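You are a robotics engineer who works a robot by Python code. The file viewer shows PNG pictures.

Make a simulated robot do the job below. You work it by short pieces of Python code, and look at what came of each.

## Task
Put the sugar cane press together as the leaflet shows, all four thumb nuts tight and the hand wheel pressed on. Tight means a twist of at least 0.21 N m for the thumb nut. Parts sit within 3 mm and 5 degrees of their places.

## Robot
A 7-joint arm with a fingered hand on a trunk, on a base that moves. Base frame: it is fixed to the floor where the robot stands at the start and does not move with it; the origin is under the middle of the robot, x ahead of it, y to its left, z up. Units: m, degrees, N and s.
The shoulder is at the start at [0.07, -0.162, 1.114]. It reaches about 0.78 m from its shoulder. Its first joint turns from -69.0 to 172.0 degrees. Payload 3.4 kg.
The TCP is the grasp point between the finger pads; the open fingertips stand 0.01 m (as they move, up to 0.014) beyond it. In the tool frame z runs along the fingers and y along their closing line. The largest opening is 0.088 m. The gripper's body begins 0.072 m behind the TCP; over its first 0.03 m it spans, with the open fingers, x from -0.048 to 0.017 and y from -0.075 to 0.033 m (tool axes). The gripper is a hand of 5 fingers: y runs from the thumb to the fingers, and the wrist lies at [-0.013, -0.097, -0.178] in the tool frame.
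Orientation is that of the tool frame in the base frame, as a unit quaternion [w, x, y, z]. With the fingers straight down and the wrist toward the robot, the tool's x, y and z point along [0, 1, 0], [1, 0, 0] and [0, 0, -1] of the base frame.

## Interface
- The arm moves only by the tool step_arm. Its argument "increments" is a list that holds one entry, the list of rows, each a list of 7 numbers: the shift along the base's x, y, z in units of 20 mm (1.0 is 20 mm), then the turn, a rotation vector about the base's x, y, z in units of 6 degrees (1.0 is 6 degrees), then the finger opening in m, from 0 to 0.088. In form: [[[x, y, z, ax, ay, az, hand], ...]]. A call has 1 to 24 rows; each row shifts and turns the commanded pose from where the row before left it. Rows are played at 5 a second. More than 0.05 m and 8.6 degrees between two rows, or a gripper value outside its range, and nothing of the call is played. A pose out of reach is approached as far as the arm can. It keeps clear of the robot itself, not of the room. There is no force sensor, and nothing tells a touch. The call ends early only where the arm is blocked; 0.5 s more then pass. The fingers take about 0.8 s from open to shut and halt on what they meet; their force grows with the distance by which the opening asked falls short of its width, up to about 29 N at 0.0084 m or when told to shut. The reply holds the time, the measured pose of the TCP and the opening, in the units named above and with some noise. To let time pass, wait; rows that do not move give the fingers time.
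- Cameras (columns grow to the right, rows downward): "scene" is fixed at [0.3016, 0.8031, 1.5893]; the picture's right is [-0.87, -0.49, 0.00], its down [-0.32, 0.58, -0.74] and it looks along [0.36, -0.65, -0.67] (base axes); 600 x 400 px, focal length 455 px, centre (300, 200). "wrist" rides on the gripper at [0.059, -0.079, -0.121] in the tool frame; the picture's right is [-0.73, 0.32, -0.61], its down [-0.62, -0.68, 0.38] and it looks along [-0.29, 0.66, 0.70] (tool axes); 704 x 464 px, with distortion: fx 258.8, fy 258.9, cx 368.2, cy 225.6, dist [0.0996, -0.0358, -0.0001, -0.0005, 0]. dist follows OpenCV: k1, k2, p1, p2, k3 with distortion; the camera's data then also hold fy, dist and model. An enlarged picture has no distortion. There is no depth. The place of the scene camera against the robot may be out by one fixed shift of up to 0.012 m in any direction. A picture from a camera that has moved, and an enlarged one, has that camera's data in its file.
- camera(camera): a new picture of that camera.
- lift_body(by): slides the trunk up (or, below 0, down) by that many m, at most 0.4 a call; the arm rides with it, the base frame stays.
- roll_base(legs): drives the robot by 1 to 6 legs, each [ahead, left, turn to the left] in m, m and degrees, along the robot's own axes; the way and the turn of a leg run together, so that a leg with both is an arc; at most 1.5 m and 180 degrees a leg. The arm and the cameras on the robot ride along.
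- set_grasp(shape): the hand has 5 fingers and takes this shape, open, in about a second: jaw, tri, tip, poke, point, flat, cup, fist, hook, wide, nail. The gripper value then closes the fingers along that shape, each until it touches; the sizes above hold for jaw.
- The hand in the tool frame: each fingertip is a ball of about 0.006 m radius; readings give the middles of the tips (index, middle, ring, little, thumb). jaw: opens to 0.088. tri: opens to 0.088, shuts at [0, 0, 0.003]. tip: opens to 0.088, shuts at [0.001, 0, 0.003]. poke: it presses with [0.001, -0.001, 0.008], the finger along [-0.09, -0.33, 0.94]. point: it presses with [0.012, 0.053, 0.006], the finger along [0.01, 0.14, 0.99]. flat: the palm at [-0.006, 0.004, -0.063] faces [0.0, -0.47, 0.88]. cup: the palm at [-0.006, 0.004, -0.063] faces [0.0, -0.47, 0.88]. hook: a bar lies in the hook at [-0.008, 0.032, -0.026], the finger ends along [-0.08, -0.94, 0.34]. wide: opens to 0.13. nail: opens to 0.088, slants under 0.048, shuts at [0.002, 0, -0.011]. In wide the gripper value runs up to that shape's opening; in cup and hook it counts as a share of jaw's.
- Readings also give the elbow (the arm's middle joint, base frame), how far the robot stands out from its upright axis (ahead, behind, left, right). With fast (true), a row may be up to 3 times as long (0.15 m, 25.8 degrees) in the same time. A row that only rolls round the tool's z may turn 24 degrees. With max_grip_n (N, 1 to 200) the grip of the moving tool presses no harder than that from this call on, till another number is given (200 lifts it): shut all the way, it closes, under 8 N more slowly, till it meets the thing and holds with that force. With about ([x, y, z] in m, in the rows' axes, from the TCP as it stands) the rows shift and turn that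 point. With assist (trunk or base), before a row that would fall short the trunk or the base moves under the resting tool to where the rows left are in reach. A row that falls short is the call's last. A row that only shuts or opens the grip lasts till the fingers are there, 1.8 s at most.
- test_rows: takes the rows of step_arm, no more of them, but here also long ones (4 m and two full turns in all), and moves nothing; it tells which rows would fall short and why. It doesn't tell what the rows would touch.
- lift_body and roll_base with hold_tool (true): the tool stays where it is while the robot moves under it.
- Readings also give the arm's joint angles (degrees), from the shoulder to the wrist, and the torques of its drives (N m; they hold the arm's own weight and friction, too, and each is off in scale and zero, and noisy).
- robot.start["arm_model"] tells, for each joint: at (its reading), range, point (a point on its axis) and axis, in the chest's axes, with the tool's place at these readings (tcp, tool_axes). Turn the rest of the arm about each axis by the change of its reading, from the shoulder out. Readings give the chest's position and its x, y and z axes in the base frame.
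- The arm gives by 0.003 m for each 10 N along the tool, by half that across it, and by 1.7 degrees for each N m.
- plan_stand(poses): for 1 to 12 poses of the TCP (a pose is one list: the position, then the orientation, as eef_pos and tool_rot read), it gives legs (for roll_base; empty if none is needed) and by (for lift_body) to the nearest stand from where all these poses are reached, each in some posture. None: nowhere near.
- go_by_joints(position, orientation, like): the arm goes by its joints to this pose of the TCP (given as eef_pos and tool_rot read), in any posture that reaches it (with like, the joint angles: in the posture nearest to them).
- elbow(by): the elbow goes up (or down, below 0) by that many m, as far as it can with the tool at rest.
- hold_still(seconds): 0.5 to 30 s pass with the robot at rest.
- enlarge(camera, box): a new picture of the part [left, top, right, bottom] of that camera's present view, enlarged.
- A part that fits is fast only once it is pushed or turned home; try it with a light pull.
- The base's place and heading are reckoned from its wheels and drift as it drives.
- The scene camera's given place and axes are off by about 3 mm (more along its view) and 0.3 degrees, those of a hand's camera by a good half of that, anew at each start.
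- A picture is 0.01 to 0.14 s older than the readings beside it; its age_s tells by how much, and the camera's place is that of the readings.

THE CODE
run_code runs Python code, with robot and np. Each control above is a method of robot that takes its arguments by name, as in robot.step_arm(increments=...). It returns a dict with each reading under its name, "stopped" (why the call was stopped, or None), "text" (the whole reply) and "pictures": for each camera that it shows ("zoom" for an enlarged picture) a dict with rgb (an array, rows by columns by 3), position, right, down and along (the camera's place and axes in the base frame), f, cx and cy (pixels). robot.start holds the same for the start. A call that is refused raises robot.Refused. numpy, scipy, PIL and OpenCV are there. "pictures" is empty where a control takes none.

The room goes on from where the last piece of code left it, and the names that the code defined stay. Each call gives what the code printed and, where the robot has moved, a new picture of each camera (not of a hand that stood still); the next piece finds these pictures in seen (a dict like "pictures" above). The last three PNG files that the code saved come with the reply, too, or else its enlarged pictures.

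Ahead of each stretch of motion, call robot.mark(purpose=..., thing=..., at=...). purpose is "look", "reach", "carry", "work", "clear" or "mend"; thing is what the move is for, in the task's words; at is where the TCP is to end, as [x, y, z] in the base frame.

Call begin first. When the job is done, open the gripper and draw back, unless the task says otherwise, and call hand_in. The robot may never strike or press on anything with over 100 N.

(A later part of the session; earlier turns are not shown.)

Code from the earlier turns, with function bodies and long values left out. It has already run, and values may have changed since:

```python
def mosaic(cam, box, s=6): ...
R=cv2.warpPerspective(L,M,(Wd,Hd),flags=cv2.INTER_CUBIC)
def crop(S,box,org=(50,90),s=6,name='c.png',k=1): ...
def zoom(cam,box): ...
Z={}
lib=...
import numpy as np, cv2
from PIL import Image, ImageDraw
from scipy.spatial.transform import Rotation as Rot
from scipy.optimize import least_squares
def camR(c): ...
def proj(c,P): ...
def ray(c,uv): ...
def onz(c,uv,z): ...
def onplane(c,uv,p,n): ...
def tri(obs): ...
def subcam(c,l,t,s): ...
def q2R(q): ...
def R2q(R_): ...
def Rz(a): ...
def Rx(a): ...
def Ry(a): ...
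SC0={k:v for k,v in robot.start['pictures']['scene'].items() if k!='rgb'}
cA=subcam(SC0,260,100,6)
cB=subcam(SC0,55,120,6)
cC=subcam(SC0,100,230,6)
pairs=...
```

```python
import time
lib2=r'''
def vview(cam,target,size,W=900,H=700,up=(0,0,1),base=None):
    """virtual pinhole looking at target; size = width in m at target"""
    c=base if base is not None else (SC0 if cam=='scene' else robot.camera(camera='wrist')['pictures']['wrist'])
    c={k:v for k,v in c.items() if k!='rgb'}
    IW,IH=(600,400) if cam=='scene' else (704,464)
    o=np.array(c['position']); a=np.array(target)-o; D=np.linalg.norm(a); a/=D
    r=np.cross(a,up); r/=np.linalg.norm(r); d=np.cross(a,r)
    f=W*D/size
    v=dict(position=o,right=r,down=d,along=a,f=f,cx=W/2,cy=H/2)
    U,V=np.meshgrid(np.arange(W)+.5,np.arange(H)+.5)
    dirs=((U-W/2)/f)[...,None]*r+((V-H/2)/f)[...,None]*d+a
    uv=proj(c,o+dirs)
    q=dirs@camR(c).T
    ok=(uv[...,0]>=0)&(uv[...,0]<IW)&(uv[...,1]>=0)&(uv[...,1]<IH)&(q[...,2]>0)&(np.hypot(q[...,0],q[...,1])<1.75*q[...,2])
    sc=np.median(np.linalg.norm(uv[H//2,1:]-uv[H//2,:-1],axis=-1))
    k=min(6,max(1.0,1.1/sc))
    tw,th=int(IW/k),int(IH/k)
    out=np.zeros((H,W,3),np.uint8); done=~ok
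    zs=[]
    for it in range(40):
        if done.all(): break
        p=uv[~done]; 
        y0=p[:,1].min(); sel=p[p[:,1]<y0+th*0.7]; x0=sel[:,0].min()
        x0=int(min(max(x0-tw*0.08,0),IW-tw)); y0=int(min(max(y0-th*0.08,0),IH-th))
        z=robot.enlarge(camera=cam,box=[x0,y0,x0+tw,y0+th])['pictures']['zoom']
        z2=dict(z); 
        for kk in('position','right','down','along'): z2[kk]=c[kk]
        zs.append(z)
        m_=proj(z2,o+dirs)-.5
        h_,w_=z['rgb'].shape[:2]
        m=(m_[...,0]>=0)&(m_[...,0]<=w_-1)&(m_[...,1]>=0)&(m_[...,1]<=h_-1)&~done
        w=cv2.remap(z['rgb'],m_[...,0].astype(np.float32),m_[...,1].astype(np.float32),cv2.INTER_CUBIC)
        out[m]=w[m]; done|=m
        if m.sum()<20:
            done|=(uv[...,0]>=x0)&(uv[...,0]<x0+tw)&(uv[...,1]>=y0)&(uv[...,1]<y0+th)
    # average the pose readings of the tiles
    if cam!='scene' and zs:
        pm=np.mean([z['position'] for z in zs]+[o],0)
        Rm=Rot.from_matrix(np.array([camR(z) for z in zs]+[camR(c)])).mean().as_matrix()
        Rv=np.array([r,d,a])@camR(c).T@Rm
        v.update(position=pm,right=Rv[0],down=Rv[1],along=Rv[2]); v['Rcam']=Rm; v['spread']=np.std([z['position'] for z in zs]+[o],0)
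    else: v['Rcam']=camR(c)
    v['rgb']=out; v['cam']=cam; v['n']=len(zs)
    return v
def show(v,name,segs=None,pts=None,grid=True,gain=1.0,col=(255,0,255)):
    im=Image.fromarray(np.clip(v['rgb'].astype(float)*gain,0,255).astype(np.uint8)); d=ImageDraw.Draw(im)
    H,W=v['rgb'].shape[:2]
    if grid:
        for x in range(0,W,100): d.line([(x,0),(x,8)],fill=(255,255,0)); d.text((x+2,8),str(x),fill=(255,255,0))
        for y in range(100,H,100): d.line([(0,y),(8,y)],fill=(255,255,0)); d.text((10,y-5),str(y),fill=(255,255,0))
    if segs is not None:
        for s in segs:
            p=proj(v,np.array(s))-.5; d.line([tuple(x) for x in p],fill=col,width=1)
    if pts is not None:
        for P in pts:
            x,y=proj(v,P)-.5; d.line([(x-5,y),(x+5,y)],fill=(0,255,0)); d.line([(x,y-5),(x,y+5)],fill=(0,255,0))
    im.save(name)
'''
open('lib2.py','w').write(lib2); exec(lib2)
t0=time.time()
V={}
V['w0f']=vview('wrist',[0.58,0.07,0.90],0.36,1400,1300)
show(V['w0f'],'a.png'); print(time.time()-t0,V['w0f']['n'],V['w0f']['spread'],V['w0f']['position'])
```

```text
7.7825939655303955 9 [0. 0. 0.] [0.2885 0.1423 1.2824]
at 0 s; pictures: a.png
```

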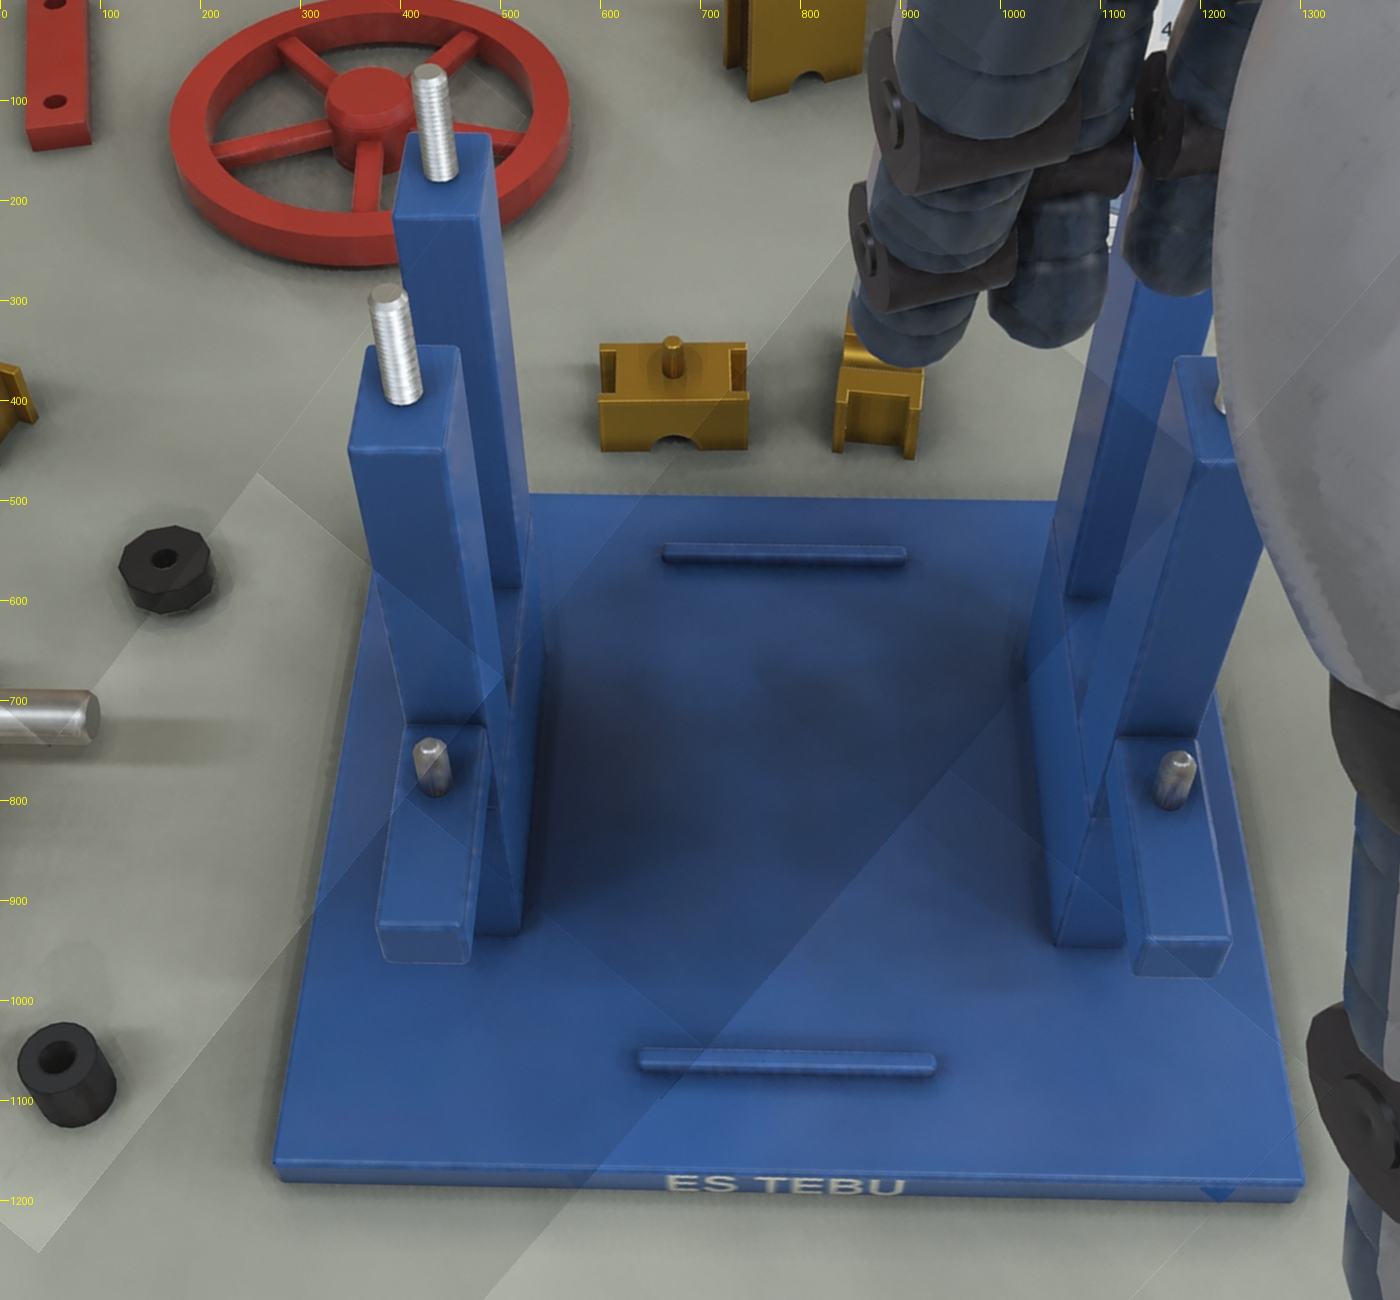

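```python
P0=dict(X=0.595,Y=0.045,yaw=-14.87,zt=0.80,a1=0.125,a2=0.125,b=0.134,t=0.012,px=0.037,py=0.084,sx=0.015,sy=0.012,H=0.21,Hs=0.234,hw=0.07,ha=0.1,hb=0.08,ax=0.105,pinx=0.07,hp=0.12,rx=0.09,ry=0.04,rz=0.017)
def fpt(p,e): return np.array(eval(e,{},p),float)
def f2w(p,q): return np.array([p['X'],p['Y'],p['zt']])+np.asarray(q,float)@Rz(p['yaw']).T
obsA=[('(-a1,b,t)',(538,1035)),('(-a1,-b,t)',(947,670)),('(a2,b,t)',(84,719)),('(-a1,b,0)',(538,1056)),('(-a1,-b,0)',(946,690)),('(a2,b,0)',(84,740)),
('(px+sx,py+sy,H)',(276,353)),('(px-sx,py+sy,H)',(340,391)),('(px-sx,py-sy,H)',(375,367)),('(px+sx,py-sy,H)',(311,332)),
('(-px+sx,py+sy,H)',(430,442)),('(-px-sx,py+sy,H)',(497,481)),('(-px-sx,py-sy,H)',(535,456)),('(-px+sx,py-sy,H)',(467,419)),
('(px+sx,-py+sy,H)',(578,160)),('(px-sx,-py+sy,H)',(638,195)),('(px-sx,-py-sy,H)',(669,176)),('(px+sx,-py-sy,H)',(608,145)),
('(-px+sx,-py+sy,H)',(728,236)),('(-px-sx,-py+sy,H)',(793,272)),('(-px-sx,-py-sy,H)',(825,250)),('(-px+sx,-py-sy,H)',(760,218)),
('(px+sx,py+sy,t)',(271,746)),('(-px-sx,py+sy,t)',(468,877)),('(-px-sx,py-sy,t)',(499,851)),
('(px+sx,-py+sy,t)',(541,549)),('(-px-sx,-py+sy,t)',(733,658)),('(-px-sx,-py-sy,t)',(759,637)),
('(px-sx,py+sy,hw)',(331,659)),('(-px+sx,py+sy,hw)',(415,708)),('(px-sx,py-sy,hw)',(364,640)),
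('(px-sx,-py+sy,hw)',(608,457)),('(-px+sx,-py+sy,hw)',(694,502)),('(px-sx,-py-sy,hw)',(635,441)),
('(-ax,py+sy,ha)',(607,759)),('(-ax,py-sy,ha)',(639,733)),('(-px-sx,py+sy,ha)',(485,682)),('(-ax,py+sy,hb)',(604,792)),
('(-ax,-py+sy,ha)',(883,533)),('(-ax,-py-sy,ha)',(910,509)),('(-ax,-py+sy,hb)',(878,563)),('(-px-sx,-py+sy,ha)',(768,468)),
('(-pinx,py,hp)',(543,660)),('(-pinx,-py,hp)',(822,443)),
('(px,py,Hs)',(327,296)),('(-px,py,Hs)',(487,383)),('(px,-py,Hs)',(630,107)),('(-px,-py,Hs)',(786,181)),
('(-rx,ry,rz)',(636,843)),('(-rx,-ry,rz)',(757,741))]
obsW=[('(-a1,b,t)',(273,1162)),('(-a1,-b,t)',(1304,1181)),('(-a1,b,0)',(282,1183)),('(-a1,-b,0)',(1296,1203)),
('(-px+sx,py+sy,H)',(365,346)),('(-px+sx,py-sy,H)',(460,347)),('(-px-sx,py-sy,H)',(445,451)),('(-px-sx,py+sy,H)',(348,449)),
('(px+sx,py+sy,H)',(405,133)),('(px+sx,py-sy,H)',(491,134)),('(px-sx,py-sy,H)',(480,217)),('(px-sx,py+sy,H)',(392,215)),
('(-px+sx,-py+sy,H)',(1175,356)),('(-px-sx,-py+sy,H)',(1204,461)),('(-px,py,Hs)',(386,293)),('(px,py,Hs)',(428,72)),
('(-pinx,py,hp)',(429,743)),('(-pinx,-py,hp)',(1182,757)),
('(-ax,py+sy,ha)',(375,924)),('(-ax,py-sy,ha)',(469,926)),('(-ax,py+sy,hb)',(383,963)),('(-ax,py-sy,hb)',(470,964)),('(-px-sx,py+sy,ha)',(404,724)),('(-px-sx,py-sy,ha)',(485,726)),
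('(-ax,-py+sy,ha)',(1142,938)),('(-ax,-py-sy,ha)',(1233,939)),('(-ax,-py+sy,hb)',(1134,978)),('(-ax,-py-sy,hb)',(1218,978)),('(-px-sx,-py+sy,ha)',(1115,738)),('(-px-sx,-py-sy,ha)',(1198,739)),
('(-px-sx,py-sy,t)',(520,936)),('(px+sx,py-sy,t)',(545,655)),('(-px-sx,-py+sy,t)',(1055,946)),('(px+sx,-py+sy,t)',(1027,660)),
('(-rx,ry,rz)',(639,1055)),('(-rx,-ry,rz)',(936,1061)),('(rx,ry,rz)',(662,548)),('(rx,-ry,rz)',(907,551)),
('(px-sx,py-sy,hw)',(522,588)),('(px-sx,-py+sy,hw)',(1067,597))]
def corr(c,d,r):
    c=dict(c); Rr=Rot.from_rotvec(r).as_matrix()
    c['position']=np.array(c['position'])+d
    for k in('right','down','along'): c[k]=Rr@np.array(c[k])
    return c
keys=list(P0)
extra=[((cC,(1325,500)),(Z['w0b'],(308,395))),((cC,(879,905)),(Z['w0b'],(99,156))),((cA,(1165,351)),(Z['w0c'],(350,359))),((cA,(737,137)),(Z['w0c'],(469,68))),((cB,(679,716)),(Z['w0b'],(619,194)))]
def res(x):
    p=dict(zip(keys,x)); e=x[len(keys):]
    a=corr(cA,e[0:3],e[3:6]); w=corr(V['w0f'],e[6:9],e[9:12])
    r=[(proj(a,f2w(p,fpt(p,s)))-uv)/1.5 for s,uv in obsA]+[(proj(w,f2w(p,fpt(p,s)))-uv)/2 for s,uv in obsW]
    for (c1,u1),(c2,u2) in extra:
        c1=corr(c1,e[0:3],e[3:6]);c2=corr(c2,e[6:9],e[9:12]); X,_=tri([(c1,u1),(c2,u2)])
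        r+=[(proj(c1,X)-u1)/2,(proj(c2,X)-u2)/1]
    return np.concatenate(r+[e[0:3]/0.007,e[3:6]/np.radians(.3),e[6:9]/0.0018,e[9:12]/np.radians(.2)])
s=least_squares(res,np.r_[[P0[k] for k in keys],np.zeros(12)],loss='soft_l1',x_scale='jac')
FP=dict(zip(keys,s.x)); E=s.x[len(keys):]
cov=np.linalg.inv(s.jac.T@s.jac); sd=np.sqrt(np.diag(cov))
print({k:(round(FP[k],4),round(sd[i],4)) for i,k in enumerate(keys)})
print(E[:3],np.degrees(E[3:6]),E[6:9],np.degrees(E[9:12]),np.sqrt(np.mean(s.fun**2)))
```

```text
{'X': (np.float64(0.5873), np.float64(0.0037)), 'Y': (np.float64(0.0435), np.float64(0.0025)), 'yaw': (np.float64(-15.1295), np.float64(0.1986)), 'zt': (np.float64(0.8032), np.float64(0.0056)), 'a1': (np.float64(0.1183), np.float64(0.0013)), 'a2': (np.float64(0.118), np.float64(0.0015)), 'b': (np.float64(0.1333), np.float64(0.0014)), 't': (np.float64(0.0131), np.float64(0.0007)), 'px': (np.float64(0.036), np.float64(0.0004)), 'py': (np.float64(0.0844), np.float64(0.0009)), 'sx': (np.float64(0.015), np.float64(0.0002)), 'sy': (np.float64(0.0095), np.float64(0.0001)), 'H': (np.float64(0.2078), np.float64(0.0023)), 'Hs': (np.float64(0.2354), np.float64(0.0026)), 'hw': (np.float64(0.08), np.float64(0.0011)), 'ha': (np.float64(0.1149), np.float64(0.0014)), 'hb': (np.float64(0.0988), np.float64(0.0013)), 'ax': (np.float64(0.1062), np.float64(0.0012)), 'pinx': (np.float64(0.0691), np.float64(0.0008)), 'hp': (np.float64(0.1319), np.float64(0.0016)), 'rx': (np.float64(0.0891), np.float64(0.001)), 'ry': (np.float64(0.0393), np.float64(0.0005)), 'rz': (np.float64(0.019), np.float64(0.0008))}
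[-0.0022  0.0016 -0.0038] [-0.1325 -0.1372 -0.2622] [ 0.0001 -0.0001  0.0002] [ 0.106  -0.0531  0.0717] 0.9421224742974449
at 0 s; pictures: none, as the robot has not moved
```

```python
SC=corr(SC0,E[:3],E[3:6]); cA1=corr(cA,E[:3],E[3:6]); cB1=corr(cB,E[:3],E[3:6]); cC1=corr(cC,E[:3],E[3:6])
V['w0l']=vview('wrist',[0.74,0.36,0.82],0.50,1400,1000)
show(V['w0l'],'a.png')
V['w0r']=vview('wrist',[0.50,-0.29,0.81],0.30,1000,800)
show(V['w0r'],'b.png')
```

```text
at 0 s; pictures: a.png, b.png
```

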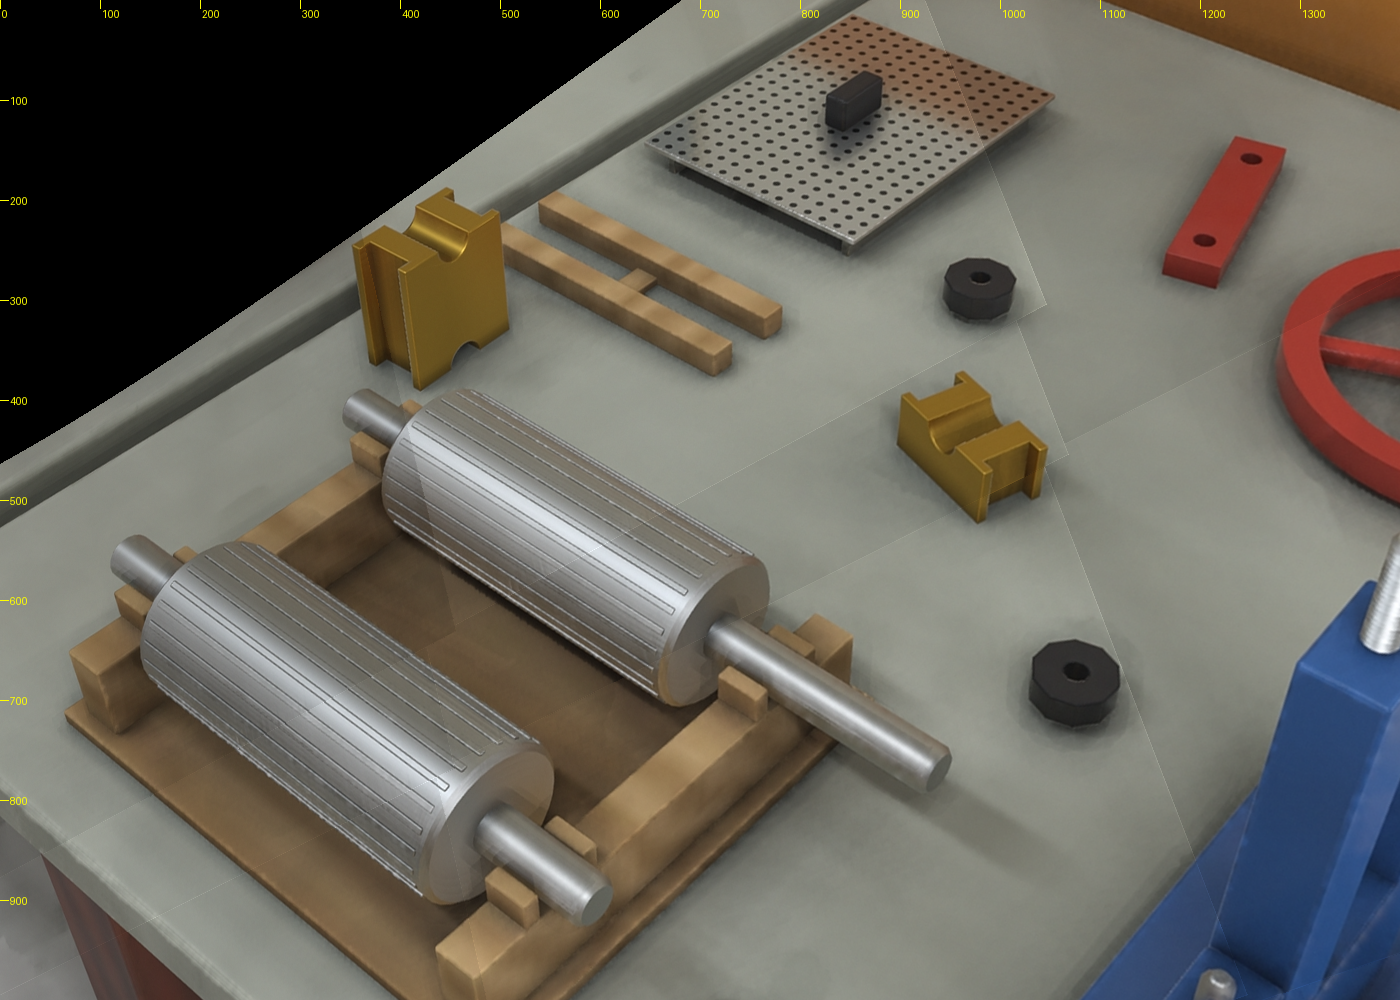

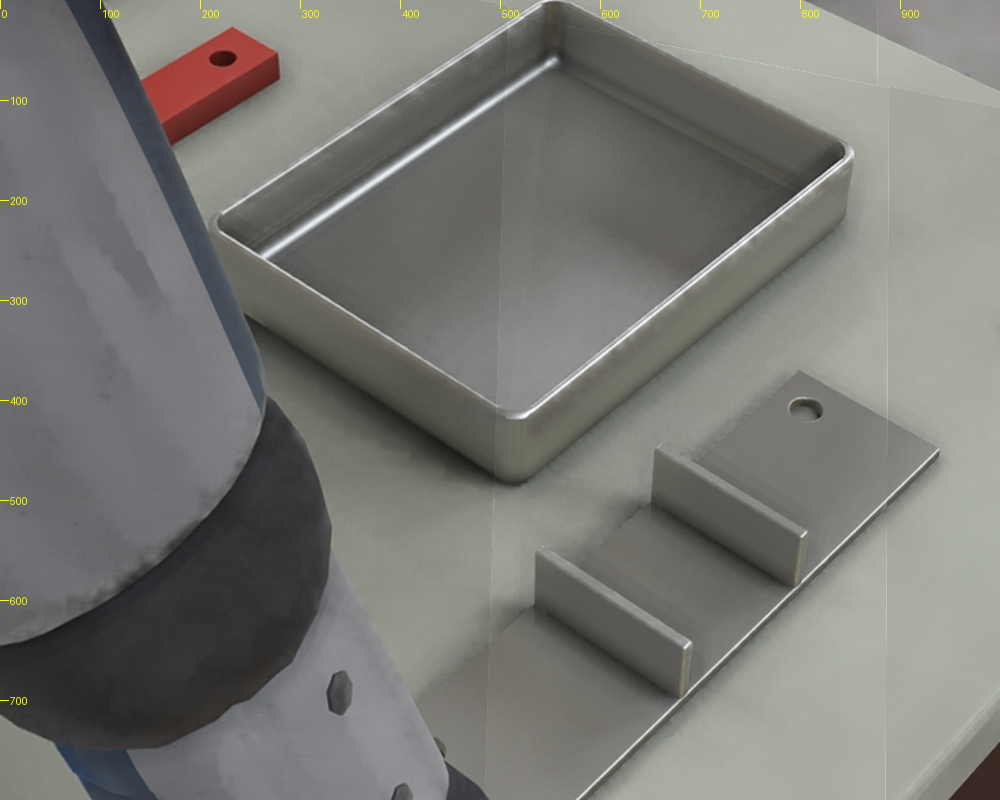

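```python
wl=corr(V['w0l'],E[6:9],E[9:12]); wr=corr(V['w0r'],E[6:9],E[9:12]); wf=corr(V['w0f'],E[6:9],E[9:12])
def w2f(P,p=None):
    p=p or FP; return (np.asarray(P)-np.array([p['X'],p['Y'],p['zt']]))@Rz(p['yaw'])
T={}
def tt(n,*obs):
    X,e=tri(obs); T[n]=X; print(n,X,'F',w2f(X),[float(a) for a in e])
tt('sv1',(cB1,(360,611)),(wl,(1054,96)));tt('sv2',(cB1,(74,772)),(wl,(853,14)));tt('sv3',(cB1,(281,999)),(wl,(645,143)));tt('sv4',(cB1,(573,812)),(wl,(852,241)))
tt('knob_far',(cB1,(288,741)),(wl,(874,74)));tt('knob_near',(cB1,(333,785)),(wl,(833,97)))
tt('capL_h1',(cB1,(542,486)),(wl,(1251,158)));tt('capL_h2',(cB1,(668,545)),(wl,(1204,240)))
tt('capL_c1',(cB1,(534,459)),(wl,(1285,149)));tt('capL_c2',(cB1,(496,491)),(wl,(1236,137)));tt('capL_c3',(cB1,(680,576)),(wl,(1165,254)));tt('capL_c3b',(cB1,(683,595)),(wl,(1163,274)))
tt('nut4',(cB1,(679,716)),(wl,(980,277)));tt('nut3',(cB1,(1245,722)),(wl,(1076,671)))
tt('lowB1',(cB1,(876,785)),(wl,(902,395)));tt('lowB2',(cB1,(852,738)),(wl,(963,372)));tt('lowB3',(cB1,(981,692)),(wl,(1046,445)));tt('lowB4',(cB1,(1005,736)),(wl,(984,468)));tt('lowB4b',(cB1,(1014,783)),(wl,(980,522)));tt('lowB1b',(cB1,(885,831)),(wl,(897,445)))
tt('midB1',(cC1,(285,559)),(wl,(353,244)));tt('midB2',(cC1,(361,500)),(wl,(405,271)));tt('midB3',(cC1,(266,412)),(wl,(500,212)));tt('midB4',(cC1,(189,464)),(wl,(447,187)));tt('midB2b',(cC1,(396,603)),(wl,(420,389)));tt('midB1b',(cC1,(322,660)),(wl,(370,362)))
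tt('r1a',(cC1,(763,770)),(wl,(128,555)));tt('r1b',(cC1,(1247,354)),(wl,(596,905)))
tt('r2a',(cC1,(560,565)),(wl,(358,408)));tt('r2b',(cC1,(1129,128)),(wl,(938,772)))
tt('tray_n',(cA1,(1003,341)),(wr,(516,417)));tt('tray_r',(cA1,(1183,200)),(wr,(852,151)));tt('tray_t',(cA1,(962,103)),(wr,(553,0)))
tt('feed_c',(cA1,(1254,376)),(wr,(939,450)));tt('feed_c2',(cA1,(1159,331)),(wr,(799,371)));tt('feed_h',(cA1,(1165,351)),(wr,(806,409)))
tt('fin1a',(cA1,(1029,405)),(wr,(540,548)));tt('fin1b',(cA1,(1131,455)),(wr,(688,644)));tt('fin2a',(cA1,(1090,357)),(wr,(658,446)));tt('fin2b',(cA1,(1189,404)),(wr,(804,532)))
tt('capR_h',(cA1,(737,137)),(wr,(223,58)));tt('capR_c',(cA1,(739,118)),(wr,(232,27)));tt('capR_c2',(cA1,(772,135)),(wr,(278,54)))
tt('spr1',(cA1,(377,1079)),(wf,(57,1056)))
tt('topB_pin',(cA1,(165,506)),(wf,(673,341)));tt('topB1',(cA1,(146,572)),(wf,(597,401)));tt('topB1b',(cA1,(149,616)),(wf,(601,451)));tt('topB2',(cA1,(231,519)),(wf,(749,400)));tt('topB3',(cA1,(185,490)),(wf,(746,343)));tt('topB4',(cA1,(100,547)),(wf,(600,344)))
tt('wheel_hub',(cB1,(939,388)),(wf,(370,95)))
tt('midA_b',(cB1,(1155,246)),(wf,(751,101)))
```

```text
sv1 [1.0653 0.335  0.8186] F [0.3855 0.4061 0.0154] [0.3, 0.3]
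sv2 [1.0965 0.4494 0.8183] F [0.3857 0.5247 0.0151] [0.3, 0.3]
sv3 [0.9462 0.4885 0.8184] F [0.2304 0.5232 0.0152] [0.0, 0.0]
sv4 [0.916  0.3749 0.8188] F [0.2309 0.4057 0.0156] [0.5, 0.5]
knob_far [1.0209 0.4084 0.8349] F [0.3234 0.4654 0.0317] [0.3, 0.3]
knob_near [0.9896 0.4163 0.8366] F [0.2911 0.4649 0.0334] [0.8, 0.8]
capL_h1 [1.0584 0.2402 0.8147] F [0.4035 0.3128 0.0115] [0.0, 0.0]
capL_h2 [0.9871 0.2426 0.8144] F [0.334  0.2965 0.0112] [0.2, 0.2]
capL_c1 [1.0742 0.2283 0.8139] F [0.4219 0.3054 0.0107] [0.2, 0.2]
capL_c2 [1.0746 0.2509 0.8135] F [0.4163 0.3274 0.0104] [0.1, 0.1]
capL_c3 [0.9701 0.2547 0.8144] F [0.3144 0.3037 0.0112] [0.3, 0.3]
capL_c3b [0.9719 0.2543 0.8028] F [ 0.3163  0.3038 -0.0004] [0.0, 0.0]
nut4 [0.9149 0.3178 0.8185] F [0.2447 0.3503 0.0153] [0.1, 0.1]
nut3 [0.722  0.2157 0.8184] F [0.0851 0.2014 0.0153] [0.1, 0.1]
lowB1 [0.8199 0.3155 0.8273] F [0.1536 0.3233 0.0241] [0.3, 0.3]
lowB2 [0.8437 0.3    0.8262] F [0.1806 0.3145 0.023 ] [0.1, 0.1]
lowB3 [0.8147 0.2578 0.8276] F [0.1636 0.2662 0.0244] [0.2, 0.2]
lowB4 [0.7917 0.2734 0.8291] F [0.1373 0.2753 0.026 ] [0.0, 0.0]
lowB4b [0.7921 0.2725 0.8022] F [ 0.138   0.2745 -0.001 ] [0.4, 0.4]
lowB1b [0.8201 0.3158 0.8019] F [ 0.1537  0.3237 -0.0012] [0.1, 0.1]
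midB1 [0.7738 0.5252 0.8603] F [0.0544 0.5137 0.0571] [0.5, 0.5]
midB2 [0.7677 0.4979 0.8603] F [0.0556 0.4857 0.0571] [0.4, 0.4]
midB3 [0.8183 0.4864 0.8591] F [0.1074 0.4878 0.0559] [0.6, 0.6]
midB4 [0.8243 0.5138 0.8599] F [0.1061 0.5159 0.0567] [0.0, 0.0]
midB2b [0.768  0.4983 0.8027] F [ 0.0558  0.4861 -0.0004] [0.4, 0.4]
midB1b [0.7745 0.5258 0.8025] F [ 0.0549  0.5144 -0.0006] [0.1, 0.1]
r1a [0.61   0.5065 0.8462] F [-0.0989  0.4529  0.043 ] [0.3, 0.3]
r1b [0.5568 0.3045 0.8438] F [-0.0975  0.244   0.0406] [0.1, 0.1]
r2a [0.7061 0.4803 0.8461] F [0.0007 0.4527 0.0429] [0.3, 0.3]
r2b [0.6417 0.236  0.844 ] F [0.0023 0.2001 0.0408] [0.1, 0.1]
tray_n [ 0.483  -0.2634  0.8324] F [-0.0205 -0.3235  0.0293] [0.8, 0.8]
tray_r [ 0.4392 -0.4197  0.8328] F [-0.0221 -0.4858  0.0297] [0.2, 0.2]
tray_t [ 0.5633 -0.4575  0.8309] F [ 0.1076 -0.4899  0.0277] [0.5, 0.5]
feed_c [ 0.3768 -0.3308  0.8054] F [-0.1055 -0.4162  0.0022] [0.2, 0.2]
feed_c2 [ 0.4252 -0.3419  0.8077] F [-0.0558 -0.4143  0.0045] [0.3, 0.3]
feed_h [ 0.4184 -0.3294  0.8059] F [-0.0656 -0.4041  0.0027] [0.1, 0.1]
fin1a [ 0.458  -0.2252  0.829 ] F [-0.0547 -0.2931  0.0258] [0.3, 0.3]
fin1b [ 0.4084 -0.211   0.8297] F [-0.1062 -0.2924  0.0265] [0.3, 0.3]
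fin2a [ 0.4441 -0.2737  0.8296] F [-0.0555 -0.3436  0.0264] [0.0, 0.0]
fin2b [ 0.3955 -0.2617  0.8287] F [-0.1055 -0.3447  0.0255] [0.4, 0.4]
capR_h [ 0.6621 -0.3959  0.8146] F [ 0.187  -0.4046  0.0114] [0.3, 0.3]
capR_c [ 0.6669 -0.4105  0.8169] F [ 0.1954 -0.4175  0.0137] [0.2, 0.2]
capR_c2 [ 0.6471 -0.4082  0.8133] F [ 0.1757 -0.4204  0.0101] [0.5, 0.5]
spr1 [0.5476 0.2544 0.8233] F [-0.0934  0.1933  0.0201] [0.2, 0.2]
topB_pin [0.7581 0.0368 0.8412] F [0.1667 0.0381 0.038 ] [0.1, 0.1]
topB1 [0.7508 0.0652 0.8277] F [0.1523 0.0637 0.0245] [0.9, 0.9]
topB1b [0.7503 0.0651 0.8033] F [0.1517 0.0634 0.0001] [0.6, 0.6]
topB2 [0.7382 0.015  0.8265] F [0.1532 0.0119 0.0233] [0.4, 0.4]
topB3 [0.7643 0.0093 0.8282] F [0.1798 0.0131 0.025 ] [0.3, 0.3]
topB4 [0.7779 0.0586 0.8267] F [0.1801 0.0644 0.0235] [0.1, 0.1]
wheel_hub [0.9404 0.1178 0.8272] F [0.3215 0.1639 0.024 ] [0.6, 0.6]
midA_b [ 0.934  -0.0381  0.8028] F [ 0.356   0.0117 -0.0004] [0.3, 0.3]
at 0 s; pictures: none, as the robot has not moved
```

```python
v=vview('scene',[0.33,0.07,1.24],0.36,1100,900,base=SC)
tcp=np.array(robot.start['eef_pos']); Rt=q2R(robot.start['tool_rot'])
pts=[tcp+Rt@np.array(p) for p in robot.start['fingertips']]+[tcp,tcp+Rt@np.array([0.059,-0.079,-0.121]),tcp+Rt@np.array([-0.013,-0.097,-0.178]),tcp+Rt@np.array([-0.006,0.004,-0.063])]
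show(v,'a.png',pts=pts,gain=1.6)
im=robot.camera(camera='scene')['pictures']['scene']['rgb']
Image.fromarray(cv2.resize(np.clip(im*1.5,0,255).astype(np.uint8),None,fx=2,fy=2,interpolation=cv2.INTER_CUBIC)).save('b.png')
zt=FP['zt']
for n,c,uv in [('edge1',cA1,(1530,290)),('edge2',cA1,(640,1130)),('edge3',cC1,(945,990)),('back',cB1,(0,618)),('back2',cB1,(1100,55)),('left',cC1,(445,990))]:
    P=onz(c,uv,zt); print(n,P,w2f(P))
for n,c,uv,h in [('nut1',cA1,(1374,300),.0153),('nut2',cA1,(459,339),.0153),('spr2',cA1,(828,361),.020),('topA',cA1,(523,189),.038),('leafL',cA1,(198,362),.003),('leafR',cA1,(722,38),.003),('topAb1',cA1,(482,279),0),('topAb2',cA1,(539,286),0),('lowA1',cA1,(205,431),.024),('lowA2',cA1,(254,407),.024),('midA1',cB1,(1091,135),.057),('midA2',cB1,(1148,146),.057),('midA3',cB1,(1192,88),.057),('midA4',cB1,(1138,79),.057)]:
    P=onz(c,uv,zt+h); T[n]=P; print(n,P,w2f(P))
```

```text
edge1 [ 0.2741 -0.47    0.8032] [-0.1683 -0.5774  0.    ]
edge2 [0.4622 0.2156 0.8032] [-0.1656  0.1335  0.    ]
edge3 [0.5409 0.5205 0.8032] [-0.1693  0.4483  0.    ]
back [1.207  0.3988 0.8032] [0.5056 0.5047 0.    ]
back2 [ 1.0514 -0.1625  0.8032] [ 0.5018 -0.0778  0.    ]
left [0.6685 0.5904 0.8032] [-0.0644  0.5492  0.    ]
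nut1 [ 0.339  -0.4004  0.8185] [-0.1238 -0.4933  0.0153]
nut2 [ 0.7118 -0.1605  0.8185] [ 0.1734 -0.1644  0.0153]
spr2 [ 0.5513 -0.2213  0.8232] [ 0.0344 -0.2651  0.02  ]
topA [ 0.7252 -0.2596  0.8412] [ 0.2123 -0.2566  0.038 ]
leafL [ 0.8194 -0.0997  0.8062] [ 0.2615 -0.0777  0.003 ]
leafR [ 0.7107 -0.5019  0.8062] [ 0.2616 -0.4943  0.003 ]
topAb1 [ 0.7315 -0.2305  0.8032] [ 0.2107 -0.2269  0.    ]
topAb2 [ 0.7042 -0.2386  0.8032] [ 0.1865 -0.2418  0.    ]
lowA1 [ 0.7773 -0.032   0.8272] [ 0.2032 -0.0233  0.024 ]
lowA2 [ 0.7664 -0.0579  0.8272] [ 0.1994 -0.0512  0.024 ]
midA1 [ 0.9617 -0.034   0.8602] [0.3816 0.0229 0.057 ]
midA2 [ 0.9334 -0.0393  0.8602] [0.3558 0.0104 0.057 ]
midA3 [ 0.9419 -0.0894  0.8602] [ 0.377  -0.0358  0.057 ]
midA4 [ 0.9687 -0.0835  0.8602] [ 0.4014 -0.023   0.057 ]
at 0 s; pictures: a.png, b.png
```

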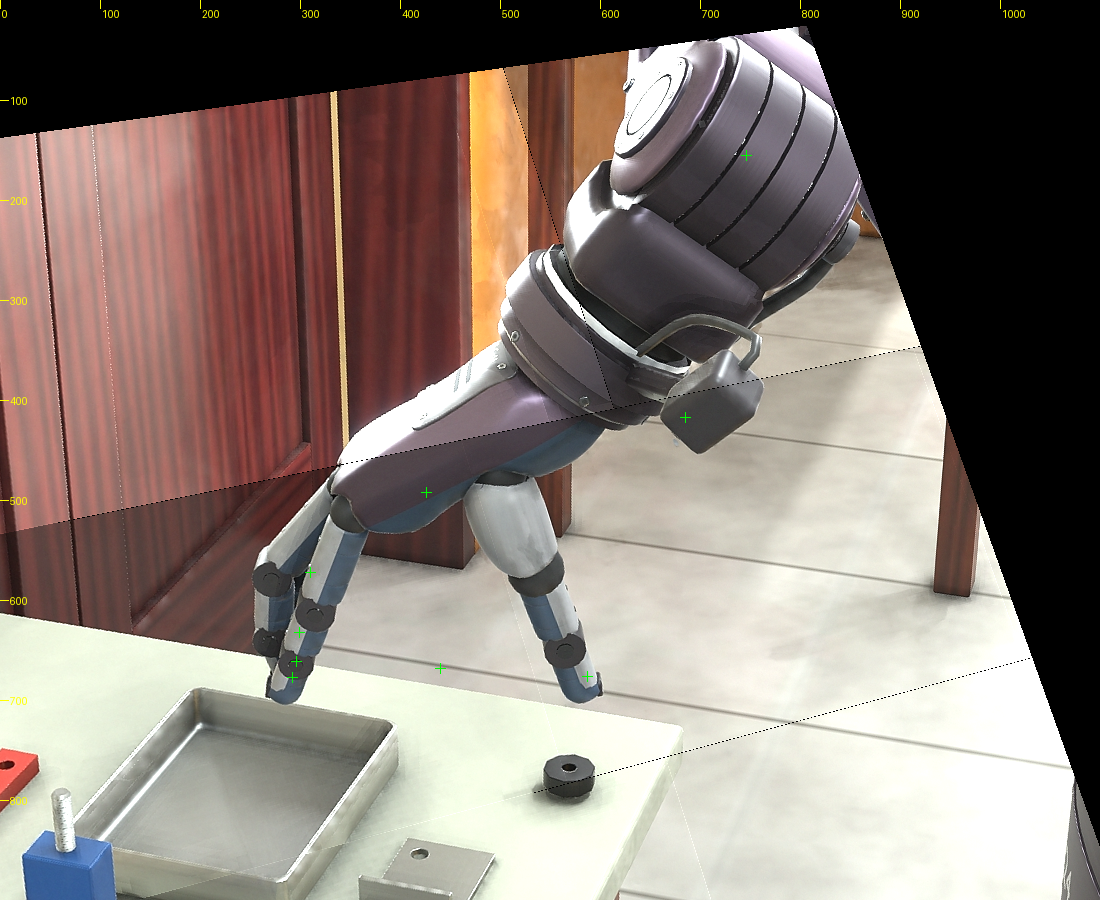

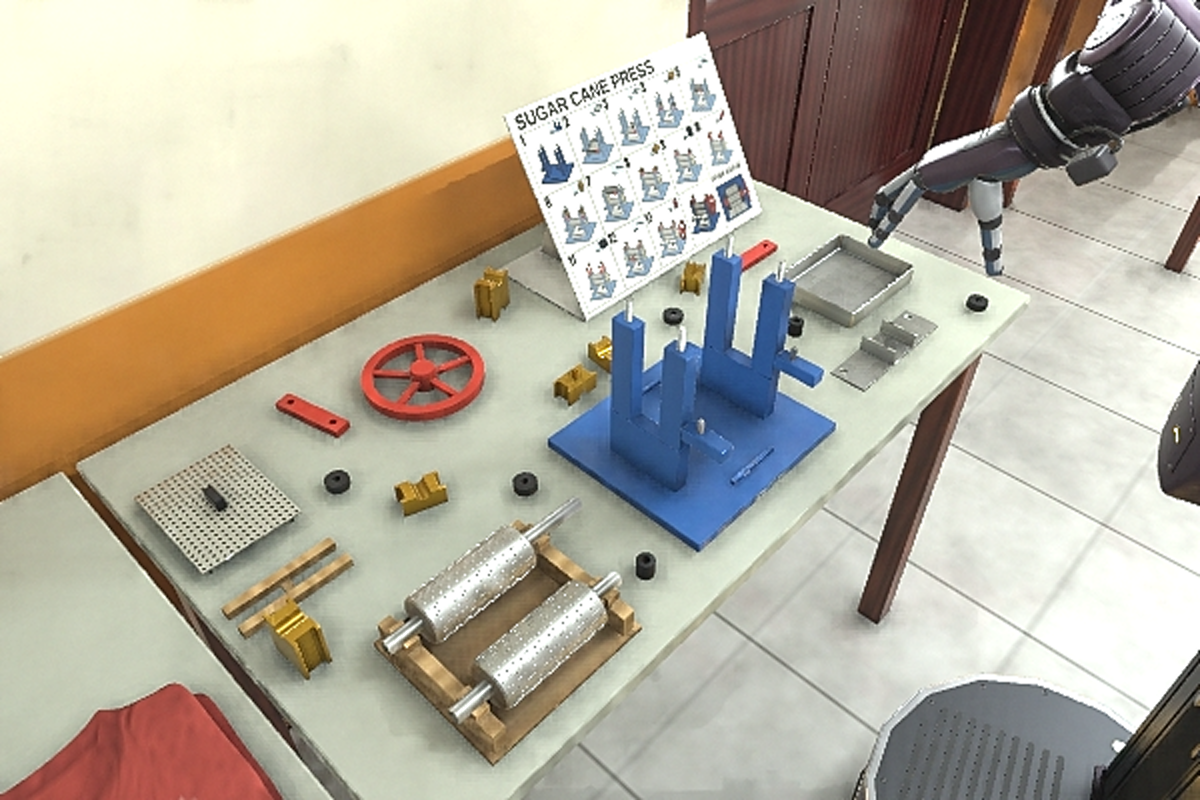

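```python
AM=robot.start['arm_model']
lib3=r'''
JA=np.array(AM['at']); JP=np.array(AM['point']); JX=np.array(AM['axis']); JX/=np.linalg.norm(JX,axis=1)[:,None]
JR=np.array(AM['range']); TC0=np.array(AM['tcp']); TR0=np.array(AM['tool_axes']).T
_u,_s,_v=np.linalg.svd(TR0); TR0=_u@_v
def _rod(a,t):
    K=np.array([[0,-a[2],a[1]],[a[2],0,-a[0]],[-a[1],a[0],0]]); return np.eye(3)+np.sin(t)*K+(1-np.cos(t))*K@K
def fk(q):
    R_=np.eye(3);t=np.zeros(3);ps=[];ax=[]
    for i in range(7):
        ps.append(R_@JP[i]+t); ax.append(R_@JX[i])
        Ri=_rod(JX[i],np.radians(q[i]-JA[i])); t=t+R_@(JP[i]-Ri@JP[i]); R_=R_@Ri
    return R_@TC0+t,R_@TR0,np.array(ps),np.array(ax)
def ik(p,R_,q0,it=60,mg=0):
    q=np.array(q0,float); lo=JR[:,0]+mg; hi=JR[:,1]-mg
    for k in range(it):
        pp,RR,ps,ax=fk(q)
        e=np.r_[p-pp,0.2*Rot.from_matrix(R_@RR.T).as_rotvec()]
        if np.linalg.norm(e)<2e-4: break
        J=np.vstack([np.cross(ax,pp-ps).T,0.2*ax.T]); w=np.ones(7)
        for rep in range(3):
            Jw=J*w; dq=np.degrees(w*(Jw.T@np.linalg.solve(Jw@Jw.T+1e-4*np.eye(6),e)))
            b=((q<=lo+1e-6)&(dq<0))|((q>=hi-1e-6)&(dq>0))
            if not b.any(): break
            w[b]=0
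        m=np.abs(dq).max()
        if m>25: dq*=25/m
        q=np.clip(q+dq,lo,hi)
    return q,np.linalg.norm(e)
R00=np.array([[0,1,0],[1,0,0],[0,0,-1.]]).T
def ori(psi,p=0,phi=0): return Rz(psi)@R00@Rx(-p)@Ry(phi)
SEEDS=[[30,30,0,80,0,0,0],[60,60,-50,70,0,30,-40],[100,40,-80,90,-60,50,-80],[20,60,-30,60,60,-30,60],[40,20,20,60,-90,40,90]]
def reach(stand,h,pF,RF,mg=5):
    # stand=(x,y,heading) in F, h = chest height over table
    Rs=Rz(stand[2]); p=Rs.T@(np.array(pF)-np.array([stand[0],stand[1],h])); R_=Rs.T@RF
    wr=p+R_@np.array([-0.013,-0.097,-0.178])
    if np.linalg.norm(wr-JP[1])>0.575: return None
    for s in SEEDS:
        q,e=ik(p,R_,s,40,mg)
        if e<1e-3: return q
    return None
'''
open('lib3.py','w').write(lib3); exec(lib3)
pp,RR,ps,ax=fk(np.zeros(7)); print(pp,RR,ps,ax,sep='\n')
print(w2f([0,0,0]))
```

```text
[ 0.0402 -0.1489 -0.7702]
[[ 0.0002  0.7989 -0.6015]
 [ 1.     -0.0006 -0.0005]
 [-0.0007 -0.6015 -0.7989]]
[[ 0.0695 -0.0943  0.0001]
 [ 0.0695 -0.1608  0.0001]
 [ 0.0695 -0.1609 -0.0925]
 [ 0.0982 -0.1611 -0.3088]
 [ 0.0697 -0.1612 -0.3923]
 [ 0.0698 -0.1614 -0.5698]
 [ 0.0698 -0.1614 -0.6248]]
[[ 0.     -1.      0.0008]
 [-1.      0.0001 -0.0003]
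 [ 0.0004 -0.0008 -1.    ]
 [-0.0001 -1.      0.0008]
 [ 0.0004 -0.0007 -1.    ]
 [-0.0001 -1.      0.0008]
 [ 0.0004 -0.0008 -1.    ]]
[-0.5555 -0.1953 -0.8032]
at 0 s; pictures: none, as the robot has not moved
```

```python
cL=corr(subcam(SC0,245,10,6),E[:3],E[3:6])
print(w2f(onplane(cL,(44,287),f2w(FP,[0,-0.078,0]),Rz(FP['yaw'])[:,1])), w2f(onplane(cL,(641,38),f2w(FP,[0,-0.494,0]),Rz(FP['yaw'])[:,1])))
POS={
'tray':((0.043,-0.488,0.017),(90,20,0)),'trayP':((-0.083,0,0.03),(0,20,0)),'trayU':((-0.083,0,0.2),(0,20,0)),
'sieve':((0.308,0.465,0.025),(0,10,0)),'sieveP':((0,0,0.04),(0,10,0)),'sieveU':((0,0,0.28),(0,10,0)),
'lowA':((0.175,-0.035,0.017),(82,0,0)),'lowB':((0.159,0.295,0.017),(-19,0,0)),
'slotL':((0,0.084,0.175),(90,0,0)),'slotR':((0,-0.084,0.175),(90,0,0)),'slotLU':((0,0.084,0.32),(90,0,0)),'slotRU':((0,-0.084,0.32),(90,0,0)),
'r1':((-0.098,0.348,0.04),(0,0,0)),'r2':((0.0,0.348,0.04),(0,0,0)),'rP':((0,0,0.10),(0,0,0)),'rU':((0,0,0.27),(0,0,0)),
'midA':((0.378,-0.006,0.048),(25,0,0)),'midB':((0.081,0.501,0.048),(92,0,0)),
'topB':((0.166,0.038,0.015),(0,0,0)),'topA':((0.212,-0.257,0.015),(30,0,0)),
'spr1':((-0.093,0.193,0.012),(45,0,0)),'spr2':((0.034,-0.265,0.012),(45,0,0)),
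'capL':((0.369,0.305,0.007),(103,0,0)),'capR':((0.187,-0.37,0.007),(0,0,0)),
'nut3':((0.085,0.2,0.01),(45,0,0)),'nut4':((0.245,0.35,0.01),(45,0,0)),'nut2':((0.173,-0.164,0.01),(45,0,0)),'nut1':((-0.124,-0.493,0.01),(0,0,0)),
'feed':((-0.08,-0.32,0.015),(90,0,-25)),'feedP':((-0.081,0,0.13),(90,0,-25)),
'wheel':((0.32,0.164,0.017),(20,0,0))}
WO=np.array([-0.013,-0.097,-0.178])
for k,(p,o) in POS.items(): print(k,np.array(p)+ori(*o)@WO)
```

```text
[ 0.4083 -0.078   0.2633] [ 0.4086 -0.494   0.2632]
tray [ 0.056  -0.64    0.1511]
trayP [-0.235  -0.013   0.1641]
trayU [-0.235  -0.013   0.3341]
sieve [0.1816 0.452  0.1835]
sieveP [-0.1264 -0.013   0.1985]
sieveU [-0.1264 -0.013   0.4385]
lowA [ 0.1744 -0.1329  0.195 ]
lowB [0.0631 0.3143 0.195 ]
slotL [ 0.013 -0.013  0.353]
slotR [ 0.013 -0.181  0.353]
slotLU [ 0.013 -0.013  0.498]
slotRU [ 0.013 -0.181  0.498]
r1 [-0.195  0.335  0.218]
r2 [-0.097  0.335  0.218]
rP [-0.097 -0.013  0.278]
rU [-0.097 -0.013  0.448]
midA [ 0.2956 -0.0588  0.226 ]
midB [0.0974 0.4045 0.226 ]
topB [0.069 0.025 0.193]
topA [ 0.1345 -0.3168  0.193 ]
spr1 [-0.1524  0.1152  0.19  ]
spr2 [-0.0254 -0.3428  0.19  ]
capL [0.4035 0.2134 0.185 ]
capR [ 0.09  -0.383  0.185]
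nut3 [0.0256 0.1222 0.188 ]
nut4 [0.1856 0.2722 0.188 ]
nut2 [ 0.1136 -0.2418  0.188 ]
nut1 [-0.221 -0.506  0.188]
feed [-0.1434 -0.417   0.1818]
feedP [-0.1444 -0.097   0.2968]
wheel [0.2333 0.1186 0.195 ]
at 0 s; pictures: none, as the robot has not moved
```

```python
r=robot.test_rows(increments=[[[2,0,0,0,0,0,0.088],[2,-5,0,0,0,-5,0.088]]]); print(r['text'])
RF=Rz(FP['yaw'])
def pose7(p,o): return list(map(float,f2w(FP,p)))+R2q(RF@ori(*o))
for grp in (['tray','trayP'],['sieve','sieveP','lowB','midB','r1','r2','lowA','slotL','slotR','midA']):
    try:
        r=robot.plan_stand(poses=[pose7(*POS[k]) for k in grp]); print(r['text'])
    except Exception as e: print(e)
for y in (0.05,0.1,0.15,0.2):
    print(y,[onplane(SC,uv,[0,y,0],[0,1,0]) for uv in [(580,225),(585,247),(597,178)]])
for z in (0.15,0.2,0.25,0.3,0.35):
    print(z,[onz(SC,uv,z) for uv in [(480,340),(438,372),(550,355),(548,390),(597,322)]])
```

```text
every row is in reach
fingertips at the last pose, as now bent (base frame): [[0.492, -0.036, 1.16], [0.486, -0.049, 1.159], [0.479, -0.061, 1.162], [0.471, -0.071, 1.178], [0.404, 0.009, 1.161]]
legs: [[0.15, -0.075, 0.0], [0.0, 0.0, 15.0]]
by: -0.2
legs: None
by: None
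0.05 [array([0.1365, 0.05  , 1.0038]), array([0.1112, 0.05  , 0.9584]), array([0.1496, 0.05  , 1.1079])]
0.1 [array([0.1473, 0.1   , 1.0423]), array([0.1237, 0.1   , 0.9999]), array([0.1595, 0.1   , 1.1396])]
0.15 [array([0.1581, 0.15  , 1.0808]), array([0.1361, 0.15  , 1.0415]), array([0.1694, 0.15  , 1.1712])]
0.2 [array([0.1689, 0.2   , 1.1194]), array([0.1486, 0.2   , 1.083 ]), array([0.1793, 0.2   , 1.2028])]
0.15 [array([ 0.1615, -0.2595,  0.15  ]), array([ 0.2576, -0.0712,  0.15  ]), array([-0.0617, -0.3163,  0.15  ]), array([-0.071 , -0.1814,  0.15  ]), array([-0.1959, -0.5388,  0.15  ])]
0.2 [array([ 0.1663, -0.2224,  0.2   ]), array([ 0.2591, -0.0407,  0.2   ]), array([-0.0491, -0.2773,  0.2   ]), array([-0.0581, -0.1471,  0.2   ]), array([-0.1786, -0.4921,  0.2   ])]
0.25 [array([ 0.1711, -0.1854,  0.25  ]), array([ 0.2605, -0.0102,  0.25  ]), array([-0.0366, -0.2382,  0.25  ]), array([-0.0452, -0.1127,  0.25  ]), array([-0.1614, -0.4453,  0.25  ])]
0.3 [array([ 0.1759, -0.1483,  0.3   ]), array([0.262 , 0.0203, 0.3   ]), array([-0.024 , -0.1992,  0.3   ]), array([-0.0323, -0.0784,  0.3   ]), array([-0.1441, -0.3985,  0.3   ])]
0.35 [array([ 0.1807, -0.1112,  0.35  ]), array([0.2634, 0.0508, 0.35  ]), array([-0.0114, -0.1601,  0.35  ]), array([-0.0194, -0.044 ,  0.35  ]), array([-0.1269, -0.3517,  0.35  ])]
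at 0 s; pictures: scene, wrist
```

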